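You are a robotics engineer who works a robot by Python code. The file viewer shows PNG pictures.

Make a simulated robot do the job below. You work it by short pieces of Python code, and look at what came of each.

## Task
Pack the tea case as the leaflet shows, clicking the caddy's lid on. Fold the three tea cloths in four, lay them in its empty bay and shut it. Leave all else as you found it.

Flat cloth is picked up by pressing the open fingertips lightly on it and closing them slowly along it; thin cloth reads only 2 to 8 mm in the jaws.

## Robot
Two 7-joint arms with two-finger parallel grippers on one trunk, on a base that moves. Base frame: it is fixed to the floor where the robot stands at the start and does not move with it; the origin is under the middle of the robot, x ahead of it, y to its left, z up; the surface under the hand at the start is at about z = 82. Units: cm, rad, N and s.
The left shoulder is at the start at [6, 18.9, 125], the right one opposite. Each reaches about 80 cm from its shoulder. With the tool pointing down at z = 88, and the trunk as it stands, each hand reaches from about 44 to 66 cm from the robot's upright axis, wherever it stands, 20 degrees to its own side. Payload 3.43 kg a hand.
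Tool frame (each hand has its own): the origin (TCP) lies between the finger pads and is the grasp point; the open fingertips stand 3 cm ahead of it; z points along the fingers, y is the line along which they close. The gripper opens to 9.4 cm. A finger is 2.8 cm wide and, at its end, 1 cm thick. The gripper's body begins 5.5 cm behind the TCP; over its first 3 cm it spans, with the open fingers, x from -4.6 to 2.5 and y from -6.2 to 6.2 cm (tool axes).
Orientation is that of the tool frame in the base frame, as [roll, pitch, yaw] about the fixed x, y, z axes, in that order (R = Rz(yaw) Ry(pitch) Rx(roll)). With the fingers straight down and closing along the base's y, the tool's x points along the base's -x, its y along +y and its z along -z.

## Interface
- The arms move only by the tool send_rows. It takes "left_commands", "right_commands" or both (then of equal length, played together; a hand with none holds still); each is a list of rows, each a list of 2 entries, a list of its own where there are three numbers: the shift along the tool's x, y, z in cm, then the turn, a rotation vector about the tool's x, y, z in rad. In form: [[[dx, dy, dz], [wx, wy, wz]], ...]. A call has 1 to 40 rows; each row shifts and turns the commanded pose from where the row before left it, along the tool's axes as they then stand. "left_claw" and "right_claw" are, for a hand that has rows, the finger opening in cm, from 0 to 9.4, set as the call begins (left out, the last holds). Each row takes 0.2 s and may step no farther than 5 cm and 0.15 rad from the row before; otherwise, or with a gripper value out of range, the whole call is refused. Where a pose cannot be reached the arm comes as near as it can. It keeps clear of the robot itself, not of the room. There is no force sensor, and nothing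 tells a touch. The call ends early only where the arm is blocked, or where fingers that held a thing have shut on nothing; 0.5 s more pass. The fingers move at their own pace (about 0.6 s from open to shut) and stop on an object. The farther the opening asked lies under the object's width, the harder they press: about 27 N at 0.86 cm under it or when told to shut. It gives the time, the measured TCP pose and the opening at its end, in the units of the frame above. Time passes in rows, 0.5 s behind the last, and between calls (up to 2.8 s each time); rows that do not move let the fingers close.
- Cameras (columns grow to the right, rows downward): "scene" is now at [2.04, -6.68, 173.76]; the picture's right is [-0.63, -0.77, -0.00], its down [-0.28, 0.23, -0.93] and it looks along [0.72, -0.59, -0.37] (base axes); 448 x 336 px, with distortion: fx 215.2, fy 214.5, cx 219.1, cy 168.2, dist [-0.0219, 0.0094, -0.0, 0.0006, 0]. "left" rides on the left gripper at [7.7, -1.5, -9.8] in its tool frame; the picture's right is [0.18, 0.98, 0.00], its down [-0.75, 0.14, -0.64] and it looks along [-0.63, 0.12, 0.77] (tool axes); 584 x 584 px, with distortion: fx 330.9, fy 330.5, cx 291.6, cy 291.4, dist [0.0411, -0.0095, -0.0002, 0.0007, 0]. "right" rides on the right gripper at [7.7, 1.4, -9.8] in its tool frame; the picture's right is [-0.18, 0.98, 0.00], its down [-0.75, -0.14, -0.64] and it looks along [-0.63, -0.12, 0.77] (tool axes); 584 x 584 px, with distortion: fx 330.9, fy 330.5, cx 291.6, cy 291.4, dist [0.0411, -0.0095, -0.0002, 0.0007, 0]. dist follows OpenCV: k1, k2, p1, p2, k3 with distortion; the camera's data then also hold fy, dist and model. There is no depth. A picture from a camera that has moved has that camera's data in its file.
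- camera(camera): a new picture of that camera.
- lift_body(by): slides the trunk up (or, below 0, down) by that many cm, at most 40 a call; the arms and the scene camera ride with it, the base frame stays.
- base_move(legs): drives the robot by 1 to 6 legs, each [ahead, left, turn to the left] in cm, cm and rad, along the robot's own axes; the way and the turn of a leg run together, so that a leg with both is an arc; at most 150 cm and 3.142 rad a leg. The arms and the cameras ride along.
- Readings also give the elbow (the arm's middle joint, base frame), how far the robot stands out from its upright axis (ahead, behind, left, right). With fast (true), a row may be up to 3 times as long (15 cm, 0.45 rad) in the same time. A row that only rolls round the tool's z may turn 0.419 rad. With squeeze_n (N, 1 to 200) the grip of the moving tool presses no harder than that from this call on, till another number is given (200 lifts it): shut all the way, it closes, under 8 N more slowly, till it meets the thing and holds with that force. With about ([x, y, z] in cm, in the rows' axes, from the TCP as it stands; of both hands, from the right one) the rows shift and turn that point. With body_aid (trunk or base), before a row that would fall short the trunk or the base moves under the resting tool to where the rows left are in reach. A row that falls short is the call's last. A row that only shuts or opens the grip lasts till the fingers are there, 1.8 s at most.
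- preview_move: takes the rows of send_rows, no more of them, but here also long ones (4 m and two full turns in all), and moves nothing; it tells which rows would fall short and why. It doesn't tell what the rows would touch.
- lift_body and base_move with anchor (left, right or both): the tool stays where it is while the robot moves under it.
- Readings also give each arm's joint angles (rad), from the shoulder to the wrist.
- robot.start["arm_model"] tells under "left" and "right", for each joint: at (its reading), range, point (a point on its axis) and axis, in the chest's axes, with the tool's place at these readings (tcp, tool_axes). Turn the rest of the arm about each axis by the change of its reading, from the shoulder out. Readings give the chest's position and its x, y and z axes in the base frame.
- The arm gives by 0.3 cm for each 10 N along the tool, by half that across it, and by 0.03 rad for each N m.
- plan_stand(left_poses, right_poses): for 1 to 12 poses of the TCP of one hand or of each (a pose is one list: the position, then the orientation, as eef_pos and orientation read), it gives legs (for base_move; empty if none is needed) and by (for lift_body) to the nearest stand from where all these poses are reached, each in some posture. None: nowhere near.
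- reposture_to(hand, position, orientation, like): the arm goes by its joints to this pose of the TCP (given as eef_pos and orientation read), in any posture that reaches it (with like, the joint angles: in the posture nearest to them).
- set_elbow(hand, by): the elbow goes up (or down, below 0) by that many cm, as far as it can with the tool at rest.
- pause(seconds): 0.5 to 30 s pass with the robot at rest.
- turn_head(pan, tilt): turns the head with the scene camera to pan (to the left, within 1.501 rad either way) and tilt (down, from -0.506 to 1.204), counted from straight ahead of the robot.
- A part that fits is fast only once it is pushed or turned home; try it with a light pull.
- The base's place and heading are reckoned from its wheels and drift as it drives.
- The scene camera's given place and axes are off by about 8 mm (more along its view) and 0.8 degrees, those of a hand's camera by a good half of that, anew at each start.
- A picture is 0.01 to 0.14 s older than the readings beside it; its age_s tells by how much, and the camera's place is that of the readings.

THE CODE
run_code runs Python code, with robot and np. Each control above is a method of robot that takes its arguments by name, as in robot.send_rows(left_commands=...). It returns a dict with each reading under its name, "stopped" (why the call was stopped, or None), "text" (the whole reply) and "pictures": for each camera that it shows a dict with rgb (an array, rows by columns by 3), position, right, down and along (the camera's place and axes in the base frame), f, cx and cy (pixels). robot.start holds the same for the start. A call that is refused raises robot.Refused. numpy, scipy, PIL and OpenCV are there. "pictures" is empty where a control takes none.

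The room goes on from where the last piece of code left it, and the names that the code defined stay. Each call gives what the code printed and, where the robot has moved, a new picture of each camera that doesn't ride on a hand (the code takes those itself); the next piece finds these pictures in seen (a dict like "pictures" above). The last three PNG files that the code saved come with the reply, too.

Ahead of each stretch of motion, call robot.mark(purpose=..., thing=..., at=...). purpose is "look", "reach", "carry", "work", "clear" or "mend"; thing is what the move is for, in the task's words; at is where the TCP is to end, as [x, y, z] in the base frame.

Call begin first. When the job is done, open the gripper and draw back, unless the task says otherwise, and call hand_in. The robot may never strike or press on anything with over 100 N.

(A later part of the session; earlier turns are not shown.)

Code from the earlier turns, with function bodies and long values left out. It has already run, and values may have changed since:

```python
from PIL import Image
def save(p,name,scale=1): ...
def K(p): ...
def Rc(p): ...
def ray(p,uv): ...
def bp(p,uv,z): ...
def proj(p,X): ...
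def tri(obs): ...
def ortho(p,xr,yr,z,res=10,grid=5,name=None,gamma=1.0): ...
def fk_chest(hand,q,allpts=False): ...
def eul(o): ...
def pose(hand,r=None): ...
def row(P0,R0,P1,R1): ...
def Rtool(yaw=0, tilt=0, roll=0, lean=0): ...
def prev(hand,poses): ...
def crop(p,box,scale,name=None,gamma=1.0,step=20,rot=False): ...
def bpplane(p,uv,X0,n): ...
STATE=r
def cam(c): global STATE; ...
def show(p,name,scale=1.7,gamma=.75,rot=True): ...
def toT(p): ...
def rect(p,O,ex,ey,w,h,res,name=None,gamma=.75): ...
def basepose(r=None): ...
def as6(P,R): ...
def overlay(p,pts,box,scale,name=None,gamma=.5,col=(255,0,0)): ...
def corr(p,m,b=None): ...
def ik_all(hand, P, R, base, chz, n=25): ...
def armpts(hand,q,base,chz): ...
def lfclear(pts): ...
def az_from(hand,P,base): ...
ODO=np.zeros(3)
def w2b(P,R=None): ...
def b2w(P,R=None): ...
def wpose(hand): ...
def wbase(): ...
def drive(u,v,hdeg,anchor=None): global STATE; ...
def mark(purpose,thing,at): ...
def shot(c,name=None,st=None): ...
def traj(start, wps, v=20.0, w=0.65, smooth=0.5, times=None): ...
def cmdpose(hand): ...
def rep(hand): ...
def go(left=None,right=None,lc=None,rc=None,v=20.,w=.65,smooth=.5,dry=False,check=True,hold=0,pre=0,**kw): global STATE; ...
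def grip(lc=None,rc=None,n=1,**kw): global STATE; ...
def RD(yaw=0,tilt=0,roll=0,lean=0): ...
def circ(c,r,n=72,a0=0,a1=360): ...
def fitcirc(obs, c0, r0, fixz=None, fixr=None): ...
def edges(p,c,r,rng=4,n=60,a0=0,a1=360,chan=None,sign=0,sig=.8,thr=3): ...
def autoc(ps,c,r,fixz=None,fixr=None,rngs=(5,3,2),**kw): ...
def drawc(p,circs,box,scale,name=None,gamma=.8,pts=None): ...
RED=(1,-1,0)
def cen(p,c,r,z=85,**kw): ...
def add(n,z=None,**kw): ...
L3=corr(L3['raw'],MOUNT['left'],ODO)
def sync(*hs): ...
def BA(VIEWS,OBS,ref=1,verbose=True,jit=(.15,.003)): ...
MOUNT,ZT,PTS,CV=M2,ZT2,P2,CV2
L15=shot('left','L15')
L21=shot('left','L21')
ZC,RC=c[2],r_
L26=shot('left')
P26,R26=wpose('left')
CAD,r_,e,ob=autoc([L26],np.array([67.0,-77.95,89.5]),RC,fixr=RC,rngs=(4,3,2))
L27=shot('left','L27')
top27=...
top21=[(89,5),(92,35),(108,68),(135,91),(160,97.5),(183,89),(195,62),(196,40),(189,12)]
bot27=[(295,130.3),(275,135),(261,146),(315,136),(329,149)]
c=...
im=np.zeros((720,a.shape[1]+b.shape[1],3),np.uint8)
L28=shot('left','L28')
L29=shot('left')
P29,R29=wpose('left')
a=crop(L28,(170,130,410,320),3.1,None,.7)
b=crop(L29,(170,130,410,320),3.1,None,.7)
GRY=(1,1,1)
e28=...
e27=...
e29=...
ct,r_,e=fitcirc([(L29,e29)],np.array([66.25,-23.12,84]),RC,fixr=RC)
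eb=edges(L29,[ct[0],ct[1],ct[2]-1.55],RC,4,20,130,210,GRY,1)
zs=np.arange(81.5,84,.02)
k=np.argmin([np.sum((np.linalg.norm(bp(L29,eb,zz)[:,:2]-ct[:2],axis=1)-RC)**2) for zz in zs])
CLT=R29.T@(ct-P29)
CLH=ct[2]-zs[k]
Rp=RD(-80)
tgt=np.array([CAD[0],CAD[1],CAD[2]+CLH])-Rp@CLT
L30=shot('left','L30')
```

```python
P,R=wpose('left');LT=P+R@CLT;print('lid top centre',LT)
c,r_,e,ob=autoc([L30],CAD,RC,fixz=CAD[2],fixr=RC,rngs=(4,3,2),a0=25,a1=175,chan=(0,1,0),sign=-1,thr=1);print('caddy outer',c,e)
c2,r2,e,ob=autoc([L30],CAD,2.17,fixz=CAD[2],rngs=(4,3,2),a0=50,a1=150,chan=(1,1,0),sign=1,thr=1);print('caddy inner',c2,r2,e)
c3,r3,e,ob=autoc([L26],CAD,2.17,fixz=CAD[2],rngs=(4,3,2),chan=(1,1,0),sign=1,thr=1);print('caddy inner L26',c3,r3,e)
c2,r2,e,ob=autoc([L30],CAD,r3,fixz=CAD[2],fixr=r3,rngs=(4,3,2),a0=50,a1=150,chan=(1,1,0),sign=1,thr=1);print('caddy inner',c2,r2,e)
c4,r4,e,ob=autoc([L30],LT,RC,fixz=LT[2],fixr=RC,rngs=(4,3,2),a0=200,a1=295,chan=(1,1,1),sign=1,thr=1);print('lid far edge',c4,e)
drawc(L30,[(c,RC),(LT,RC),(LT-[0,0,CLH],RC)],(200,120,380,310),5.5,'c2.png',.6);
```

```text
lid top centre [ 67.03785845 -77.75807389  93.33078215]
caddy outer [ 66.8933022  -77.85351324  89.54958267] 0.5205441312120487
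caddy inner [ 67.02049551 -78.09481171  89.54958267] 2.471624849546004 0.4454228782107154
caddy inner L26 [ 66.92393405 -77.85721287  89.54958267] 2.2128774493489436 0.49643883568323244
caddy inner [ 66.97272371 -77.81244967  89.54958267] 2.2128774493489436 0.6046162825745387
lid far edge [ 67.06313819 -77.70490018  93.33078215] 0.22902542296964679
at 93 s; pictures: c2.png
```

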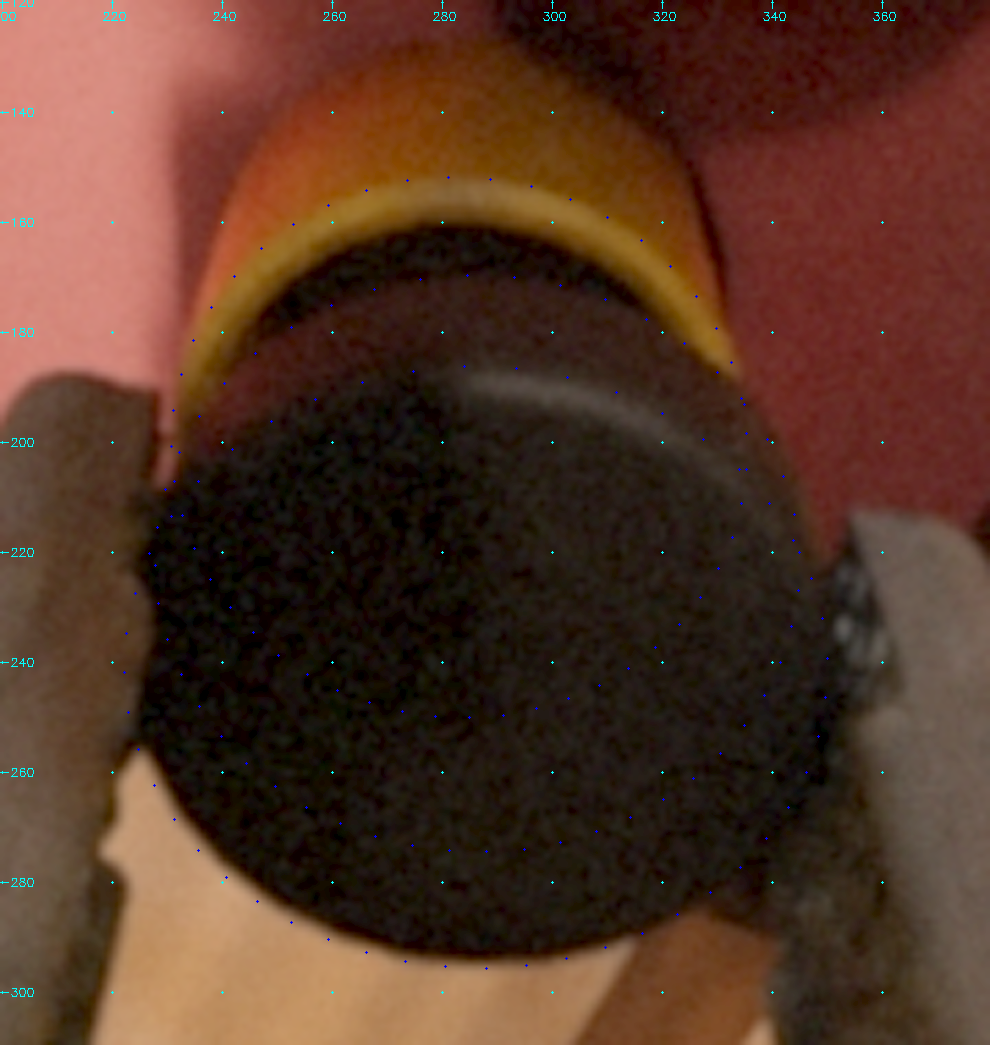

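```python
sync();P,R=wpose('left');t=P+[-.13,-.12,0]
mark('work',"the caddy's lid (step 6)",[t[0],t[1],92.0])
go(left=[([t[0],t[1],93.4],Rp,4),([t[0],t[1],91.85],Rp,1.6)],hold=1)
L31=shot('left')
a=crop(L30,(190,110,390,320),3.7,None,.6);b=crop(L31,(190,110,390,320),3.7,None,.6);Image.fromarray(np.hstack([a,b])).save('c1.png')
```

```text
left at [ 66.91 -77.92  92.28] err [ 0.03 -0.07  0.43] rot [-0.3  0.2 -0.2] grip 5.02 q [-0.38  1.37  0.04  0.87  0.01  0.86 -0.57] elb [ 52. -61. 128.] chest z 125.3 t 94.7
at 95 s; pictures: scene, c1.png
```

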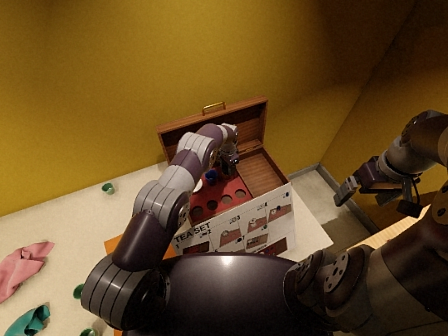

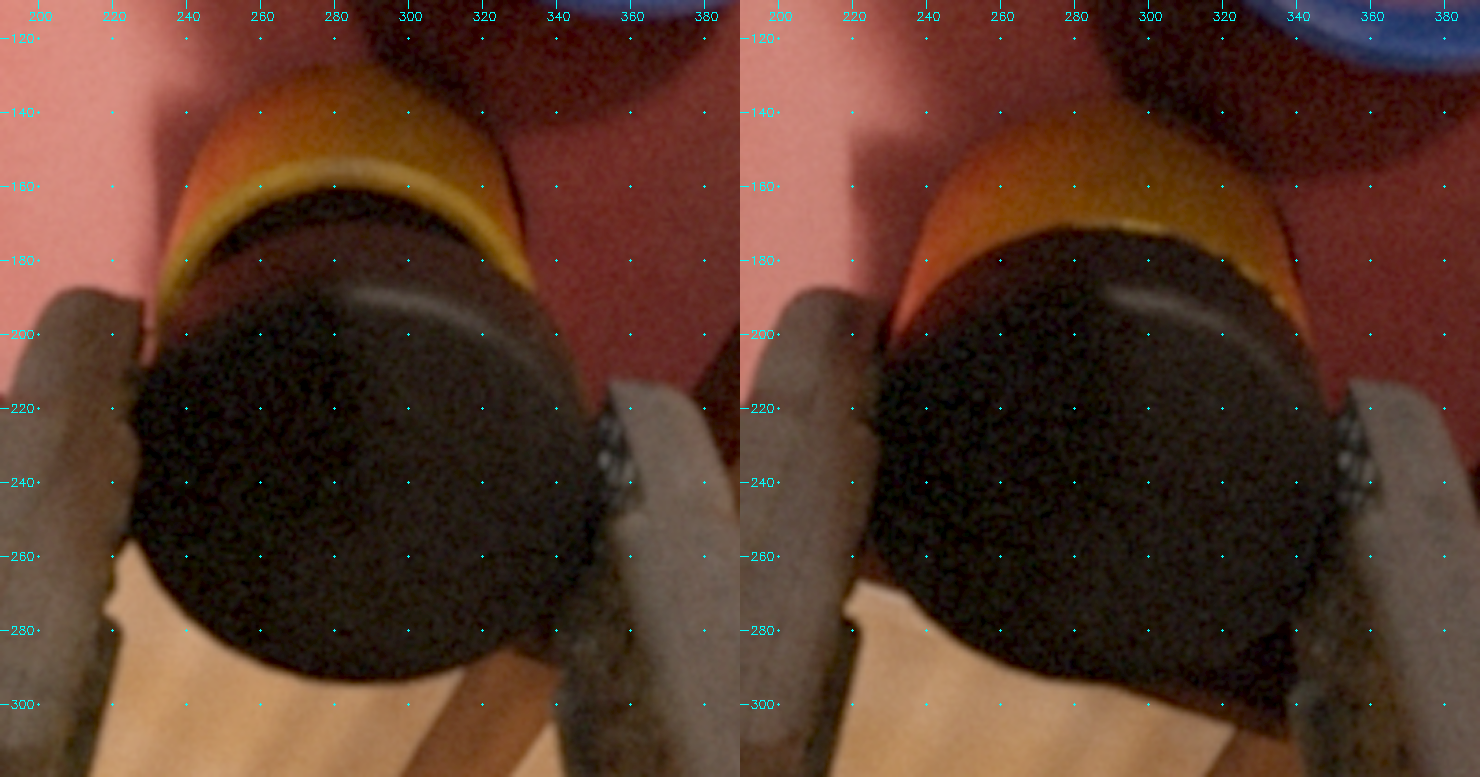

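```python
mark('work',"the caddy's lid (step 6)",[t[0],t[1],91.4])
go(left=[([t[0],t[1],91.3],Rp,1.5)],smooth=.2,hold=1)
L32=shot('left')
mark('work',"the caddy's lid (step 6): light pull",[t[0],t[1],93.3])
go(left=[([t[0],t[1],93.3],Rp,3)],smooth=.3)
L33=shot('left')
a=crop(L32,(190,110,390,320),3.7,None,.6);b=crop(L33,(190,110,390,320),3.7,None,.6);Image.fromarray(np.hstack([a,b])).save('c1.png')
```

```text
left at [ 66.91 -77.94  92.26] err [ 0.03 -0.09  0.96] rot [-0.4  0.  -0.2] grip 5.02 q [-0.38  1.38  0.03  0.86  0.01  0.87 -0.57] elb [ 52. -61. 128.] chest z 125.29 t 95.6
left at [ 66.85 -77.86  93.37] err [-0.03 -0.02  0.07] rot [-0.2  0.1 -0.2] grip 5.02 q [-0.39  1.32  0.05  0.91  0.    0.86 -0.57] elb [ 51. -61. 129.] chest z 125.27 t 96.9
at 97 s; pictures: scene, c1.png
```

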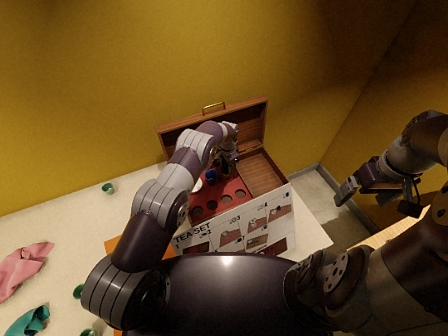

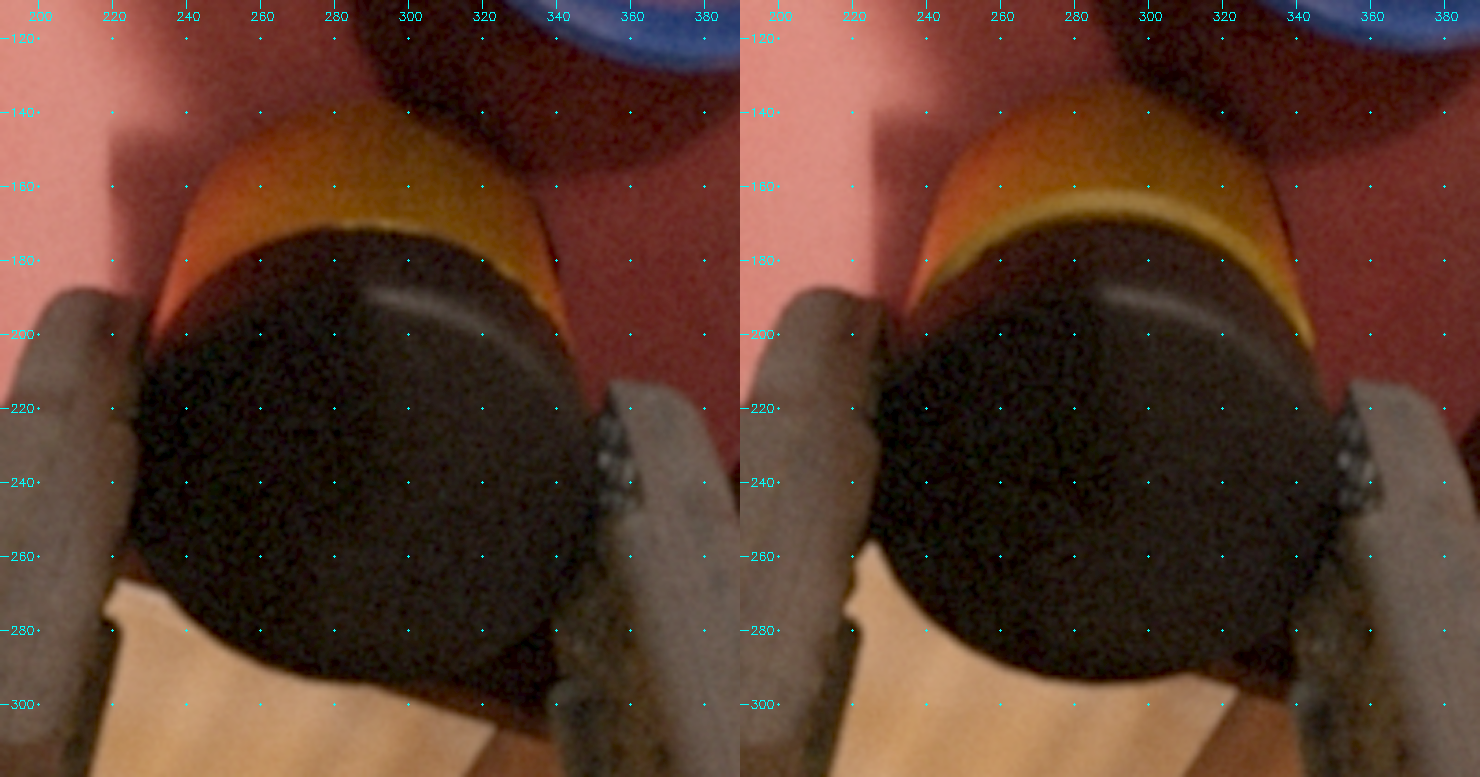

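```python
mark('mend',"the caddy's lid (step 6)",[t[0],t[1],92.3])
go(left=[([t[0],t[1],94.4],Rp,4)],smooth=.3)
L34=shot('left')
P,R=wpose('left');LT=P+R@CLT;print('lid top centre',LT)
c,r_,e,ob=autoc([L34],CAD,RC,fixz=CAD[2],fixr=RC,rngs=(4,3,2),a0=25,a1=175,chan=(0,1,0),sign=-1,thr=1);print('caddy outer',c,e)
t2=cmdpose('left')[0]+np.r_[(c-LT)[:2],0];print(t2)
go(left=[([t2[0],t2[1],93.3],Rp,4),([t2[0],t2[1],92.1],Rp,2)],smooth=.3)
L35=shot('left')
grip(lc=6.2)
L36=shot('left')
a=crop(L35,(190,110,390,320),3.7,None,.6);b=crop(L36,(190,110,390,320),3.7,None,.6);Image.fromarray(np.hstack([a,b])).save('c1.png')
```

```text
left at [ 66.89 -77.93  94.45] err [ 0.01 -0.08  0.05] rot [-0.2  0.1 -0.2] grip 5.02 q [-0.39  1.3   0.05  0.92  0.    0.87 -0.57] elb [ 51. -61. 130.] chest z 125.28 t 98.1
lid top centre [ 66.91361346 -77.97160527  92.9609003 ]
caddy outer [ 66.91605068 -77.77428515  89.54958267] 0.4714017546757738
[ 66.88178361 -77.64662727  94.4       ]
left at [ 66.96 -77.84  92.28] err [ 0.08 -0.19  0.18] rot [-0.5  0.  -0.2] grip 5.02 q [-0.38  1.35  0.05  0.89  0.01  0.85 -0.58] elb [ 52. -61. 128.] chest z 125.28 t 99.7
left at [ 66.93 -77.66  92.15] err [ 0.05 -0.02  0.05] rot [-0.1 -0.1 -0.2] grip 6.2 q [-0.39  1.35  0.05  0.89  0.    0.85 -0.57] elb [ 51. -61. 128.] chest z 125.27 t 100.3
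at 100 s; pictures: scene, c1.png
```

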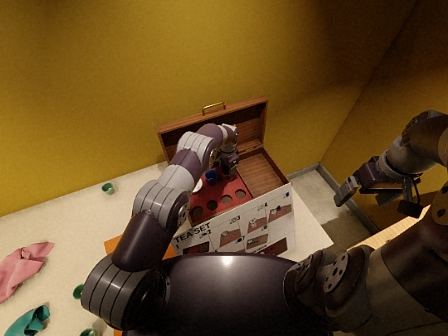

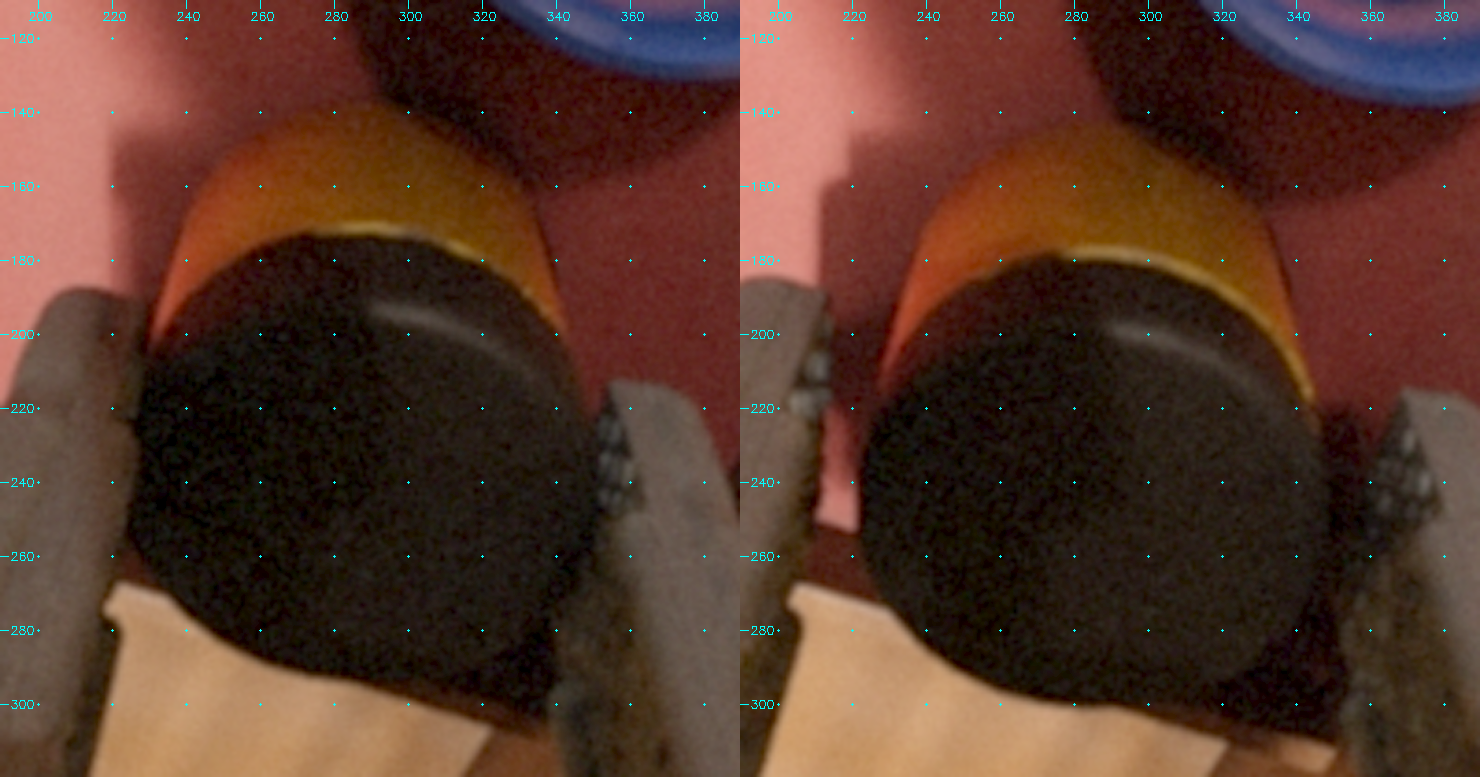

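```python
g=np.array([66.88,-77.88,92.85])
mark('mend',"the caddy's lid (step 6)",g)
go(left=[(g,Rp,3)],smooth=.2)
grip(lc=0,squeeze_n=45)
L37=shot('left')
mark('work',"the caddy's lid (step 6)",g-[0,0,.2])
go(left=[(g-[0,0,1.45],Rp,1.8)],smooth=.2,hold=2)
L38=shot('left')
a=crop(L37,(190,110,390,320),3.7,None,.6);b=crop(L38,(190,110,390,320),3.7,None,.6);Image.fromarray(np.hstack([a,b])).save('c1.png')
```

```text
left at [ 66.91 -77.9   92.97] err [ 0.03 -0.02  0.12] rot [-0.1 -0.2 -0.2] grip 6.2 q [-0.39  1.34  0.05  0.89 -0.    0.86 -0.56] elb [ 51. -61. 128.] chest z 125.28 t 101.2
left at [ 66.9  -77.92  92.94] err [ 0.02 -0.04  0.09] rot [-0.1  0.1 -0.2] grip 4.95 q [-0.39  1.34  0.05  0.89  0.    0.86 -0.57] elb [ 51. -61. 128.] chest z 125.28 t 102.3
left at [ 66.91 -77.97  92.77] err [ 0.03 -0.09  1.37] rot [-0.4 -0.1 -0.2] grip 4.95 q [-0.39  1.37  0.04  0.86  0.    0.88 -0.57] elb [ 52. -61. 128.] chest z 125.28 t 103.8
at 104 s; pictures: scene, c1.png
```

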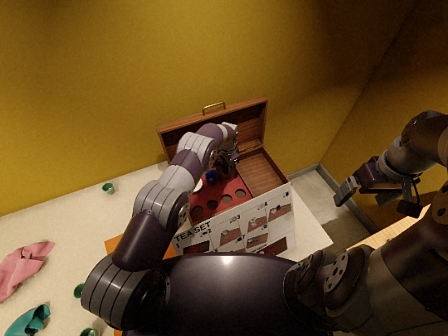

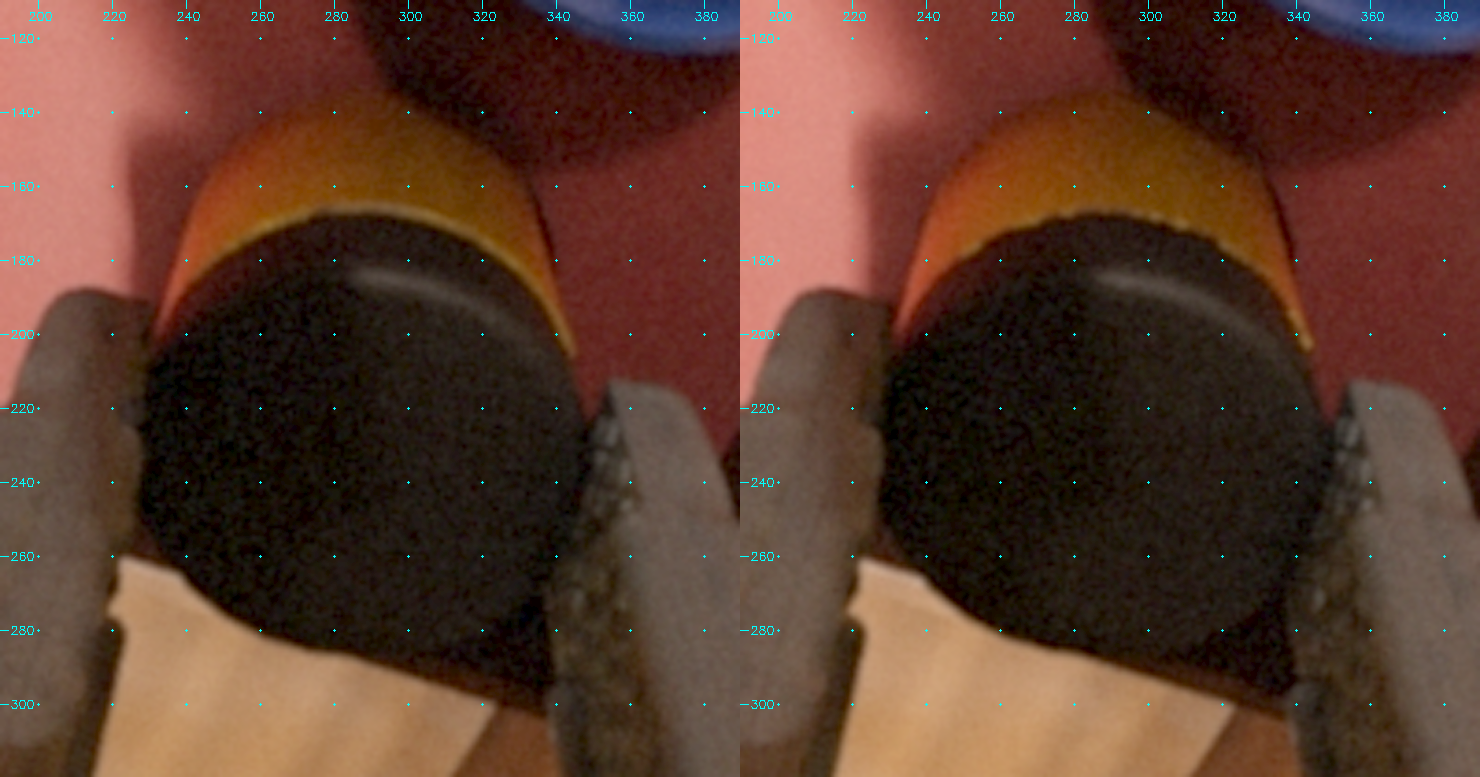

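```python
mark('work',"the caddy's lid (step 6): light pull",g+[0,0,.8])
go(left=[(g+[0,0,.8],Rp,3)],smooth=.3)
L39=shot('left')
a=crop(L38,(190,110,390,320),3.7,None,.6);b=crop(L39,(190,110,390,320),3.7,None,.6);Image.fromarray(np.hstack([a,b])).save('c1.png')
```

```text
left at [ 66.94 -77.94  93.71] err [ 0.06 -0.06  0.06] rot [-0.1  0.1 -0.2] grip 4.95 q [-0.39  1.32  0.05  0.9   0.    0.87 -0.57] elb [ 51. -61. 129.] chest z 125.26 t 105.4
at 105 s; pictures: scene, c1.png
```

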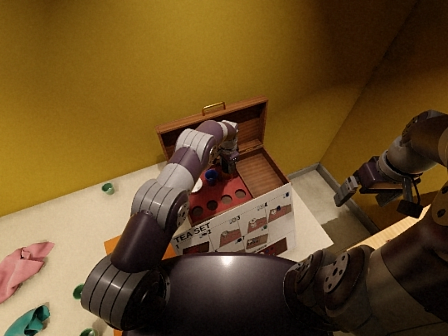

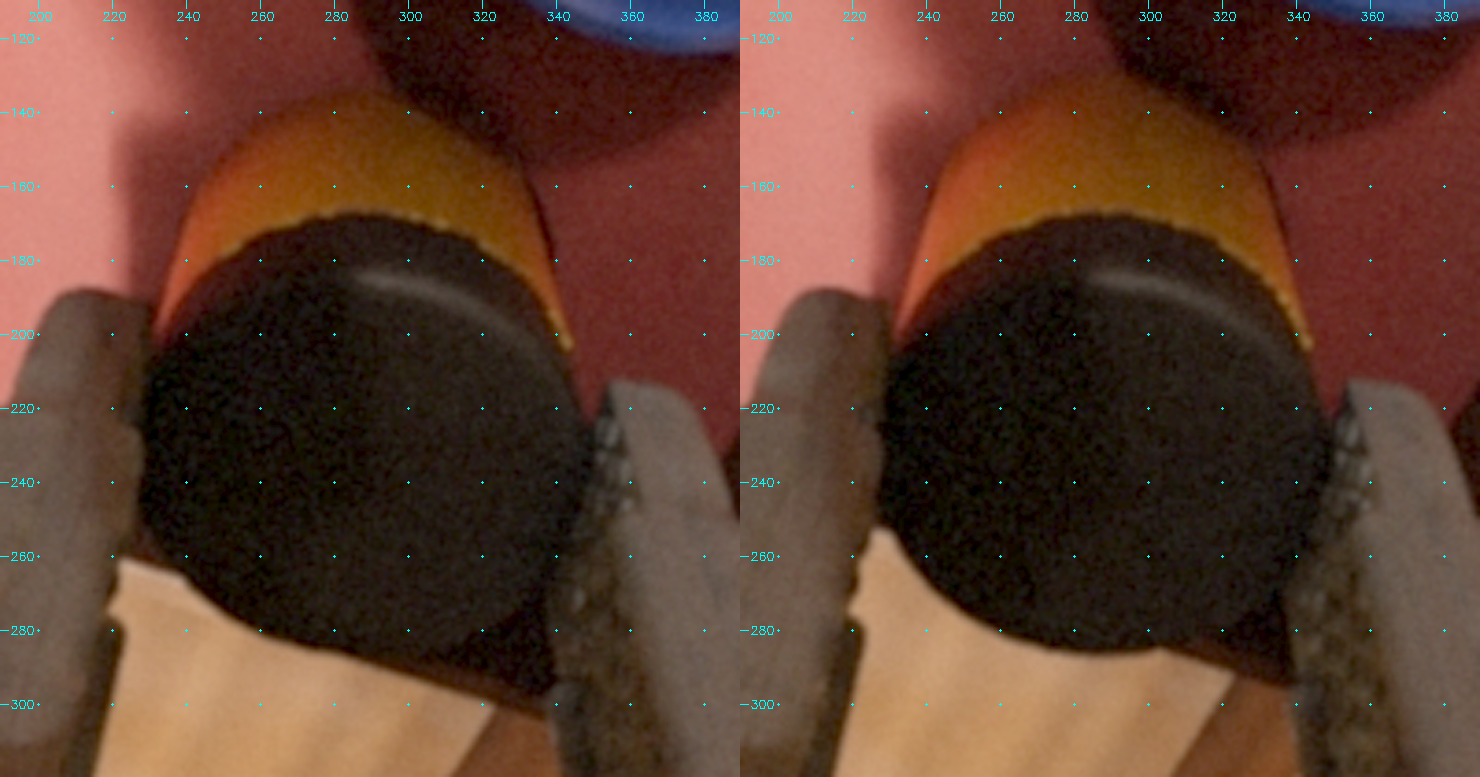

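```python
mark('carry','the caddy with its lid',g-[0,0,.1])
go(left=[(g-[0,0,.25],Rp,3)],smooth=.3)
mark('clear',"the caddy's lid (step 6)",g+[0,0,5])
grip(lc=7.2)
L40=shot('left')
sync();P,R=wpose('left')
mark('reach','a green cup (step 7)',[66.6,-48.1,94])
go(left=[(P+[0,0,5.5],Rp,12),([65.5,-60,99],RD(-84)),([66.5,-49,97.5],RD(-88)),([66.6,-48.1,94],RD(-88),10)],lc=7.2)
L41=shot('left','L41');S8=shot('scene')
a=crop(L40,(150,80,430,340),2.5,None,.6);b=crop(L41,(150,80,430,340),2.5,None,.8);Image.fromarray(np.hstack([a,b])).save('c1.png')
GRN=(1,-.5,0)
for z in (86.2,86.5):
    c,r_,e,ob=autoc([L41],np.array([66.6,-48.1,z]),2.55,fixz=z,rngs=(6,3,2),chan=(1,-1,0),sign=1,thr=1);print(c.round(2),r_,e)
c,r_,e,ob=autoc([L41,(corr(L3['raw'],MOUNT['left'],ODO),-150,30),CV['L2']],np.array([66.6,-48.1,86.4]),2.55,rngs=(6,3,2),chan=(1,-1,0),sign=1,thr=1);print(c.round(2),r_,e)
```

```text
left at [ 66.9  -77.84  92.83] err [0.02 0.04 0.23] rot [-0.2  0.1 -0.2] grip 4.95 q [-0.39  1.34  0.05  0.88  0.    0.86 -0.57] elb [ 52. -61. 128.] chest z 125.27 t 106.4
left at [ 66.92 -77.91  92.67] err [ 0.04 -0.03  0.07] rot [-0.1  0.1 -0.2] grip 7.26 q [-0.39  1.35  0.05  0.88  0.    0.86 -0.57] elb [ 51. -61. 128.] chest z 125.26 t 107.2
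left at [ 66.54 -48.14  93.98] err [-0.06 -0.04 -0.02] rot [ 0. -0. -0.] grip 7.26 q [ 0.16  0.81  0.34  1.73  0.    0.27 -1.25] elb [ 56. -45. 140.] chest z 125.36 t 111.1
[ 66.69 -48.29  86.2 ] 2.521149720875455 0.2828069143830879
[ 66.66 -48.16  86.5 ] 2.477827408274702 0.2886425366330515
Traceback (most recent call last):
  File "code60", line 15, in <module>
    c,r_,e,ob=autoc([L41,(corr(L3['raw'],MOUNT['left'],ODO),-150,30),CV['L2']],np.array([66.6,-48.1,86.4]),2.55,rngs=(6,3,2),chan=(1,-1,0),sign=1,thr=1);print(c.round(2),r_,e)
                               ~~^^^^^^^
KeyError: 'raw'
at 111 s; pictures: scene, c1.png
```

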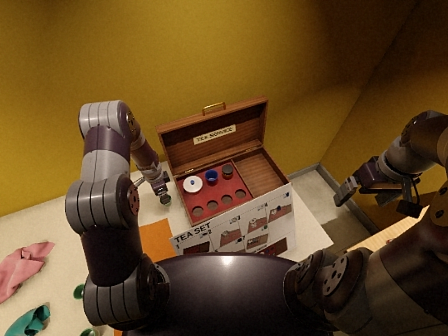

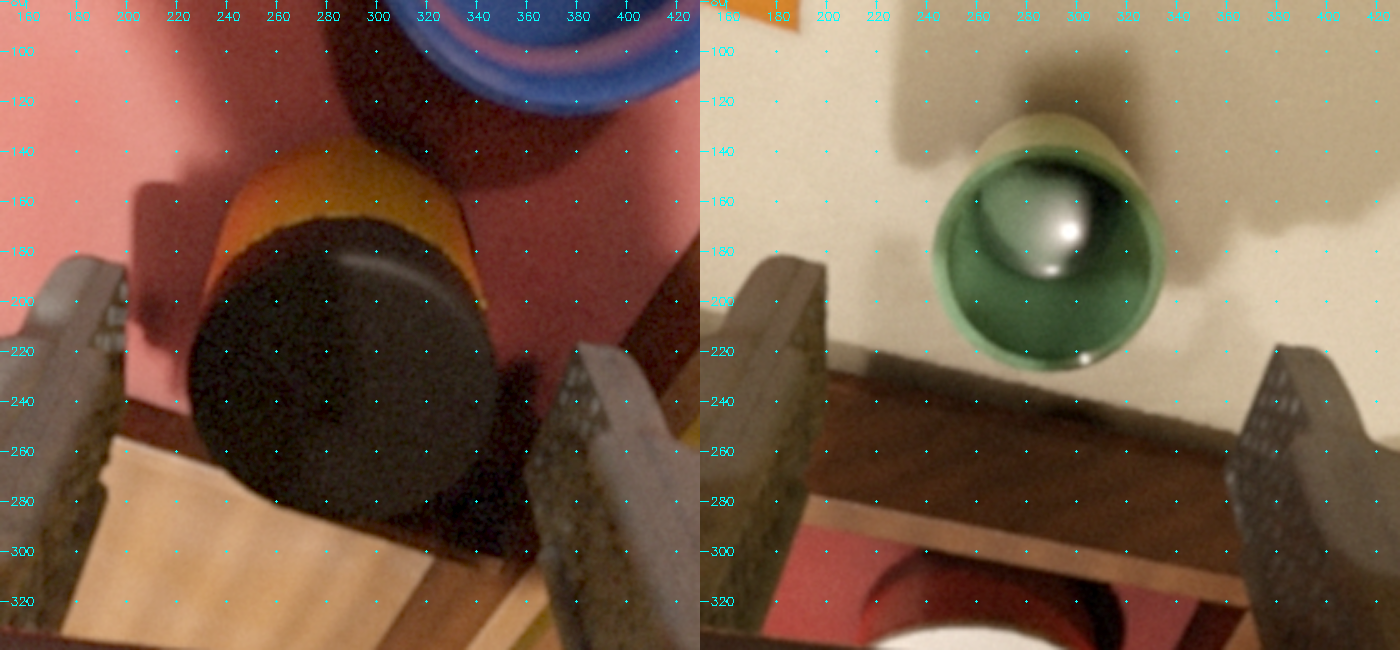

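```python
GRN=(1,-1,0)
def cup_pick(c,Rg,Lprev):
    global CUT,ZCUP,RCUP
    sync();mark('reach','a green cup (step 7)',[c[0],c[1],87.5])
    go(left=[([c[0],c[1],87.5],Rg,9)],lc=7.2)
    La=shot('left')
    c2,r2,e,ob=autoc([La,Lprev],np.array([c[0],c[1],86.45]),2.48,rngs=(6,4,2),chan=GRN,sign=1,thr=1);print('two view',c2.round(2),round(r2,2),round(e,2))
    grip(lc=0,squeeze_n=15)
    Lb=shot('left');P,R=wpose('left');RCUP=2.48
    c3,r3,e,ob=autoc([Lb],c2,RCUP,fixr=RCUP,rngs=(6,4,2),chan=GRN,sign=1,thr=1);print('held',c3.round(2),round(e,2),(c3-P).round(2))
    CUT=R.T@(np.array([c3[0],c3[1],ZT])-P);ZCUP=c3[2]-ZT
    return drawc(Lb,[(c3,RCUP),((c3[0],c3[1],ZT),2.0)],(170,110,410,340),3,None,.8)
def cup_look(n,others=()):
    L=shot('left');P,R=wpose('left');B=P+R@CUT
    ch,rh,e,obs=autoc([L],PTS[n]+[.15,0,0],2.385,fixz=85.45,fixr=2.385,rngs=(6,3,2),chan=RED,sign=1,a0=35,a1=150);print(n,ch.round(2),round(e,2),'map',PTS[n].round(2),'cup',B.round(2))
    return L,ch,B,drawc(L,[(ch,2.385),(B,2.0),(B+[0,0,ZCUP],RCUP)],(170,90,410,320),3,None,.7)
a=cup_pick((66.66,-48.18),RD(-88),L41)
Rp=RD(-88);tgt=np.array([55.6,-78.55,83.45])-Rp@CUT
if 4.5<STATE['left_grip_width']<5.4:
    sync();mark('carry','a green cup (step 7)',tgt)
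    go(left=[([66,-48,95],Rp,14),([58,-53,97],Rp),([56,-74,96.5],Rp),([tgt[0],tgt[1],94],Rp,12)])
    L42,ch,B,b=cup_look('c4')
    Image.fromarray(np.hstack([a,b])).save('c1.png');crop(L42,(0,0,584,400),2,'c2.png',.8)
```

```text
left at [ 66.67 -48.19  87.41] err [ 0.01 -0.01 -0.09] rot [-0.1 -0.  -0. ] grip 7.26 q [ 0.16  0.99  0.37  1.59  0.01  0.19 -1.25] elb [ 58. -46. 134.] chest z 125.36 t 112.7
two view [ 66.69 -48.06  86.74] 2.43 0.7
left at [ 66.66 -48.17  87.44] err [ 0.    0.01 -0.06] rot [ 0. -0. -0.] grip 4.88 q [ 0.16  0.99  0.37  1.59  0.    0.19 -1.25] elb [ 58. -46. 134.] chest z 125.36 t 114.3
held [ 66.73 -48.18  86.55] 0.65 [ 0.07 -0.   -0.89]
left at [ 55.47 -78.64  94.06] err [-0.07 -0.09  0.06] rot [ 0.2 -0.2 -0. ] grip 4.88 q [-0.58  1.06  0.19  1.29 -0.01  0.61 -0.51] elb [ 46. -63. 135.] chest z 125.35 t 117.7
c4 [ 55.62 -78.56  85.45] 0.17 map [ 55.39 -78.45  85.66] cup [ 55.55 -78.62  88.82]
at 118 s; pictures: scene, c1.png, c2.png
```

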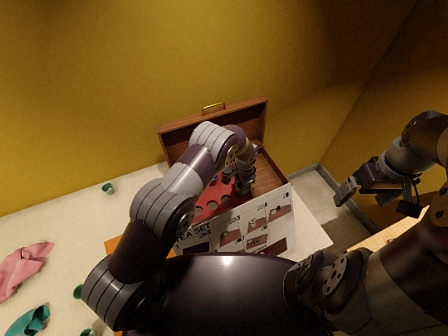

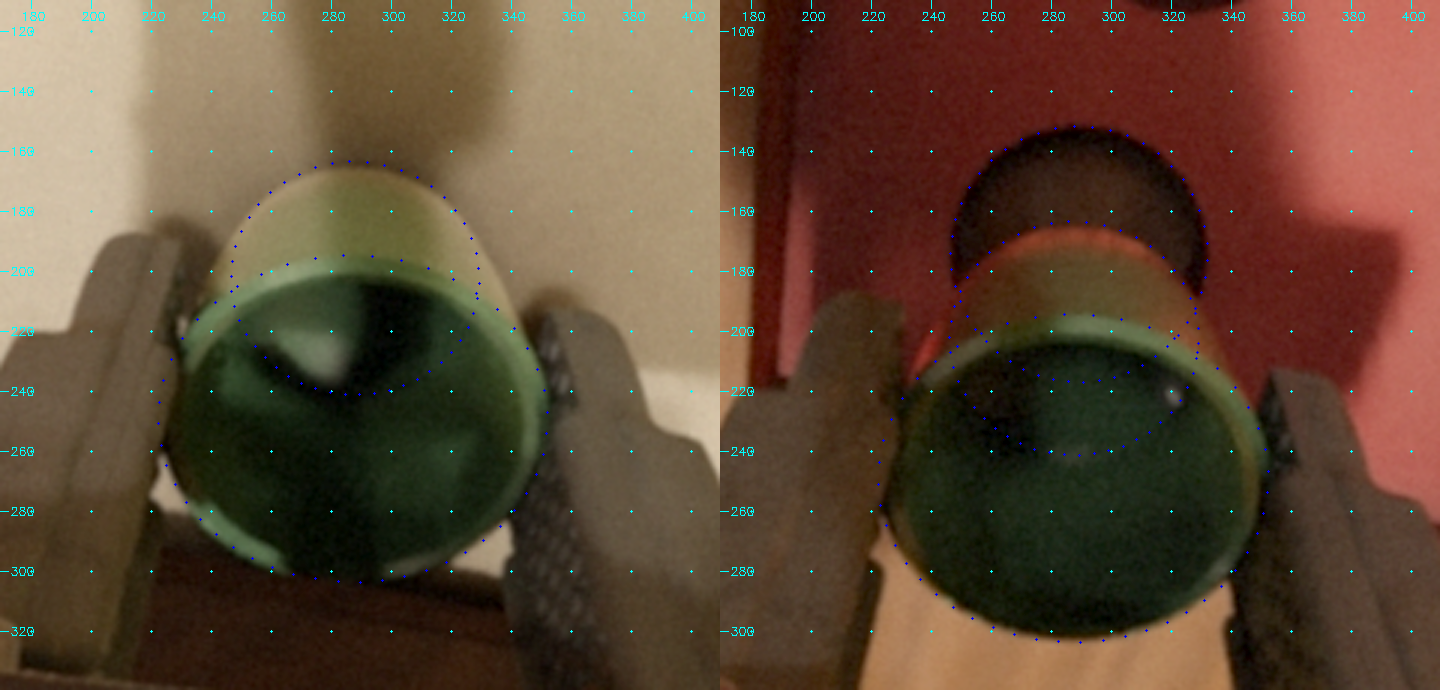

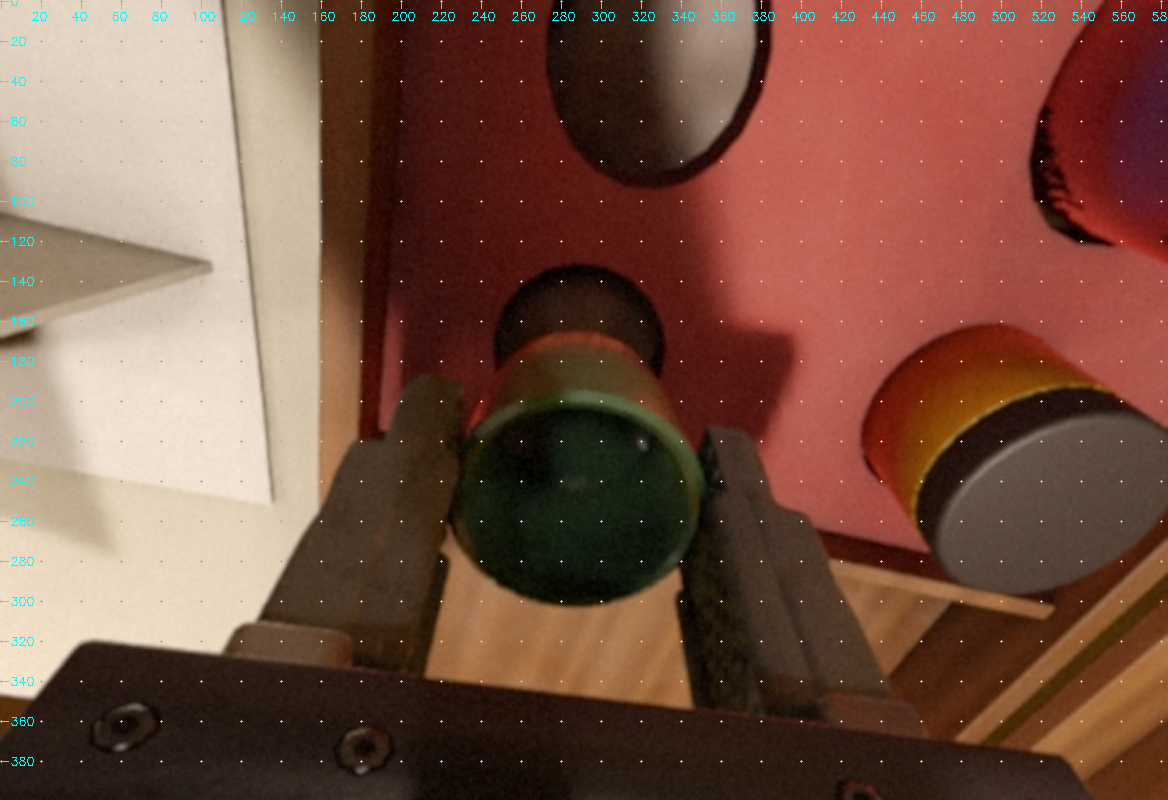

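```python
sync();P,R=wpose('left');t=P+np.r_[(ch-B)[:2],0]
mark('carry','a green cup (step 7)',[t[0],t[1],88.65])
go(left=[([t[0],t[1],91],Rp,8),([t[0],t[1],88.65],Rp,4)])
def cup_release():
    P,R=wpose('left');mark('clear','a green cup (step 7)',P+[0,0,7])
    grip(lc=5.9);L=shot('left');P,R=wpose('left')
    c3,r3,e,ob=autoc([L],P+[0,0,-.9],RCUP,fixr=RCUP,rngs=(6,4,2),chan=GRN,sign=1,thr=1);print('placed rim',c3.round(2),round(e,2))
    return c3,drawc(L,[(c3,RCUP)],(170,110,410,340),3,None,.7)
c3,a=cup_release()
if c3[2]<88.1:
    sync();P,R=wpose('left');mark('reach','a green cup (step 7)',[83.2,-25.9,94])
    go(left=[(P+[0,0,7.5],Rp,14),([60,-52,98],RD(-62)),([80,-29,97],RD(-33)),([83.2,-25.9,94],RD(-30),12)],lc=5.9)
    L43=shot('left')
    c,r_,e,ob=autoc([L43],np.array([83.3,-26,86.5]),2.48,fixz=86.5,rngs=(12,6,3,2),chan=GRN,sign=1,thr=1);print(c.round(2),r_,e)
    b=drawc(L43,[(c,r_)],(170,80,410,310),3,None,.8);Image.fromarray(np.hstack([a,b])).save('c1.png')
```

```text
left at [ 55.64 -78.47  88.65] err [ 0.1   0.11 -0.  ] rot [-0.2  0.1  0.1] grip 4.88 q [-0.57  1.2   0.2   1.19  0.01  0.55 -0.53] elb [ 47. -64. 130.] chest z 125.35 t 120.4
left at [ 55.61 -78.49  88.66] err [0.07 0.09 0.01] rot [-0.1  0.1  0.1] grip 5.9 q [-0.57  1.2   0.2   1.19  0.    0.55 -0.52] elb [ 47. -64. 130.] chest z 125.35 t 120.9
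placed rim [ 55.73 -78.6   87.58] 0.68
left at [ 83.21 -25.87  93.79] err [ 0.01  0.03 -0.21] rot [-0.1 -0.1 -0. ] grip 5.9 q [ 0.66  1.3   0.04  0.94  0.    0.85 -0.74] elb [ 61. -31. 130.] chest z 125.37 t 126.4
[ 84.16 -26.3   86.5 ] 2.477546687515676 0.2632324912406254
at 126 s; pictures: scene, c1.png
```

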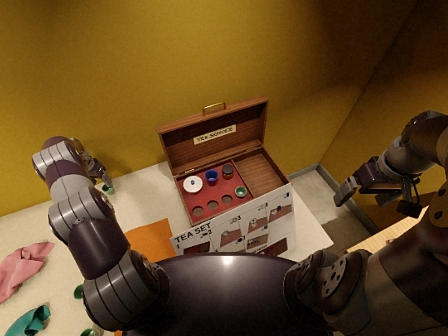

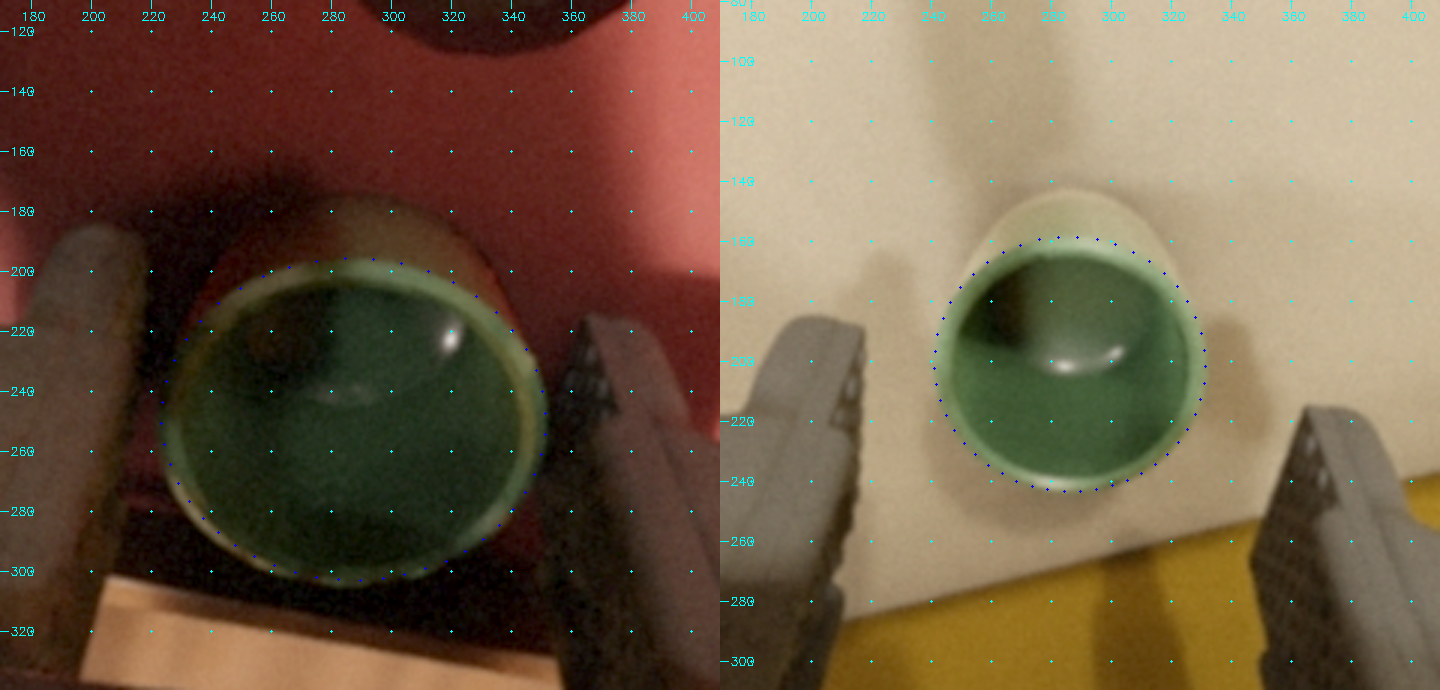

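```python
def cup_pick(c,Rg,Lprev,via=None):
    global CUT,ZCUP,RCUP
    sync();mark('reach','a green cup (step 7)',[c[0],c[1],87.5])
    ok=go(left=([via] if via else [])+[([c[0],c[1],87.5],Rg,9)],lc=7.2)
    if not ok: raise Exception('reach failed')
    grip(lc=0,squeeze_n=15)
    Lb=shot('left');P,R=wpose('left');RCUP=2.48
    c3,r3,e,ob=autoc([Lb],P+[0,0,-.95],RCUP,fixr=RCUP,rngs=(6,4,2),chan=GRN,sign=1,thr=1);print('held',c3.round(2),round(e,2),(c3-P).round(2))
    CUT=R.T@(np.array([c3[0],c3[1],ZT])-P);ZCUP=c3[2]-ZT
    if not(4.6<STATE['left_grip_width']<5.2) or np.linalg.norm(CUT[:2])>.4: raise Exception('grip odd')
    return drawc(Lb,[(c3,RCUP),((c3[0],c3[1],ZT),2.0)],(170,110,410,340),3,None,.8)
def cup_place(n,hxy,vias):
    tgt=np.array([*hxy,83.42])-Rp@CUT
    sync();mark('carry','a green cup (step 7)',tgt)
    ok=go(left=vias+[([tgt[0],tgt[1],96],Rp,15),([tgt[0],tgt[1],93],Rp,10)])
    if not ok: raise Exception('carry failed')
    L,ch,B,b=cup_look(n)
    if np.linalg.norm((ch-B)[:2])>.6: Image.fromarray(b).save('c2.png');raise Exception('hole odd')
    sync();P,R=wpose('left');t=P+np.r_[(ch-B)[:2],0]
    go(left=[([t[0],t[1],91],Rp,7),([t[0],t[1],tgt[2]],Rp,4)])
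    return b
a=cup_pick((84.16,-26.3),RD(-5),L43,via=([84.1,-26.3,90.6],RD(-5),9))
b=cup_place('c3',(55.8,-71.85),[([83,-27,94.5],RD(-7),14),([62,-47,97],RD(-58)),([56.3,-66,97],RD(-85))])
c3,d=cup_release()
Image.fromarray(np.hstack([a,b,d])).resize((1500,479)).save('c1.png')
```

```text
left at [ 84.14 -26.37  87.5 ] err [-0.02 -0.07  0.  ] rot [0.1 0.3 0.1] grip 7.19 q [ 0.65  1.56 -0.01  0.7  -0.    0.9  -0.28] elb [ 61. -31. 122.] chest z 125.37 t 128.3
left at [ 84.17 -26.37  87.48] err [ 0.01 -0.07 -0.02] rot [-0.2  0.4  0.1] grip 4.73 q [ 0.65  1.57 -0.02  0.69  0.    0.9  -0.29] elb [ 61. -31. 122.] chest z 125.37 t 129.8
held [ 84.21 -26.32  86.48] 0.58 [ 0.05  0.05 -1.  ]
left at [ 55.62 -71.74  92.77] err [-0.1   0.03 -0.23] rot [ 0.  -0.3  0.2] grip 4.73 q [-0.49  0.93  0.3   1.51 -0.01  0.39 -0.59] elb [ 47. -61. 137.] chest z 125.46 t 135.0
c3 [ 55.79 -71.87  85.45] 0.21 map [ 55.6  -71.83  85.64] cup [ 55.73 -71.82  87.5 ]
left at [ 55.71 -71.81  88.67] err [ 0.02 -0.01 -0.03] rot [ 0.2 -0.2 -0.3] grip 4.73 q [-0.49  1.05  0.31  1.43 -0.01  0.36 -0.6 ] elb [ 48. -61. 133.] chest z 125.46 t 136.8
left at [ 55.71 -71.78  88.67] err [ 0.03  0.01 -0.03] rot [ 0.3 -0.2 -0.3] grip 5.92 q [-0.49  1.05  0.31  1.42 -0.02  0.36 -0.6 ] elb [ 48. -61. 133.] chest z 125.46 t 137.4
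placed rim [ 55.88 -71.8   87.72] 0.63
at 137 s; pictures: scene, c1.png
```

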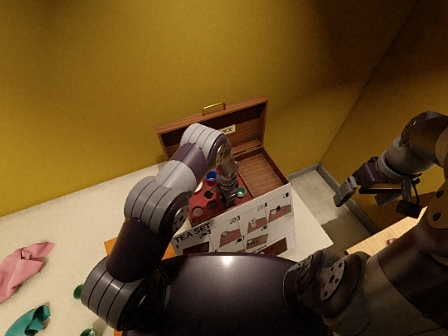

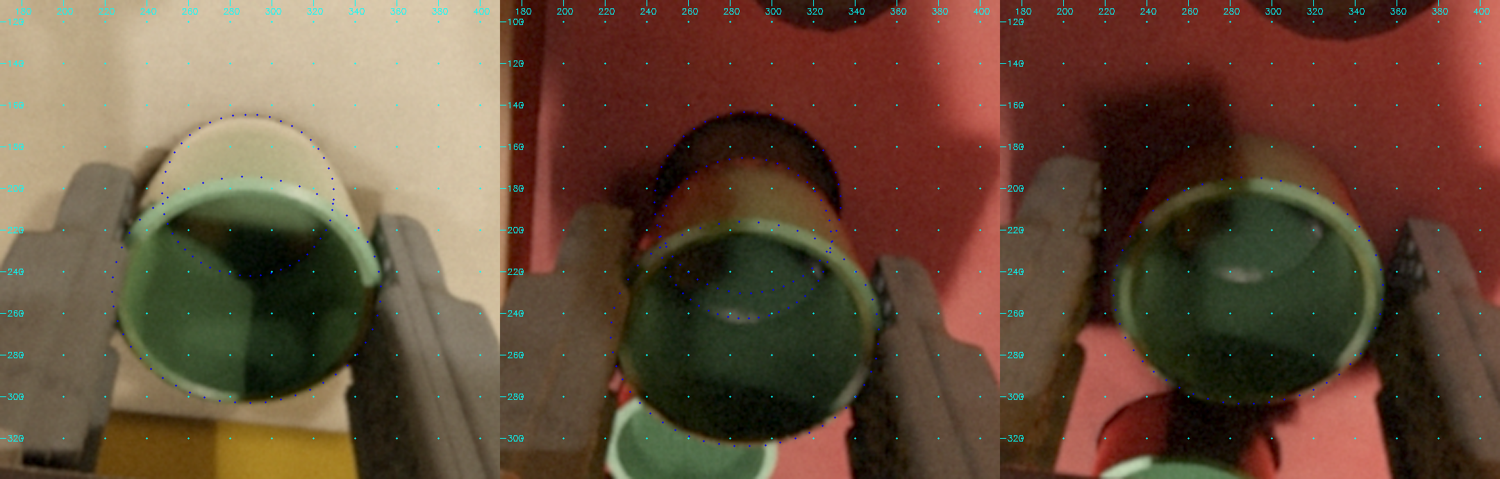

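```python
sync();P,R=wpose('left');mark('reach','a green cup (step 7)',[45.5,-11.1,94])
go(left=[(P+[0,0,7.5],Rp,14),([58,-45,97.5],RD(-55)),([48,-16,97],RD(8)),([45.5,-11.1,94],RD(15),12)],lc=5.9)
L44=shot('left','L44')
c,r_,e,ob=autoc([L44],np.array([45.5,-11.1,86.5]),2.48,fixz=86.5,rngs=(12,6,3,2),chan=GRN,sign=1,thr=1);print(c.round(2),r_,e)
drawc(L44,[(c,r_)],(0,0,584,400),2,'c1.png',.8);
```

```text
left at [ 45.47 -11.07  93.86] err [-0.03  0.03 -0.14] rot [-0.4  0.3 -0.1] grip 5.92 q [ 1.49  0.66  0.5   1.93 -0.02  0.06 -0.76] elb [ 43. -15. 141.] chest z 125.54 t 142.9
[ 45.82 -11.55  86.5 ] 2.4686446260582477 0.5252115267065292
at 143 s; pictures: scene, c1.png
```

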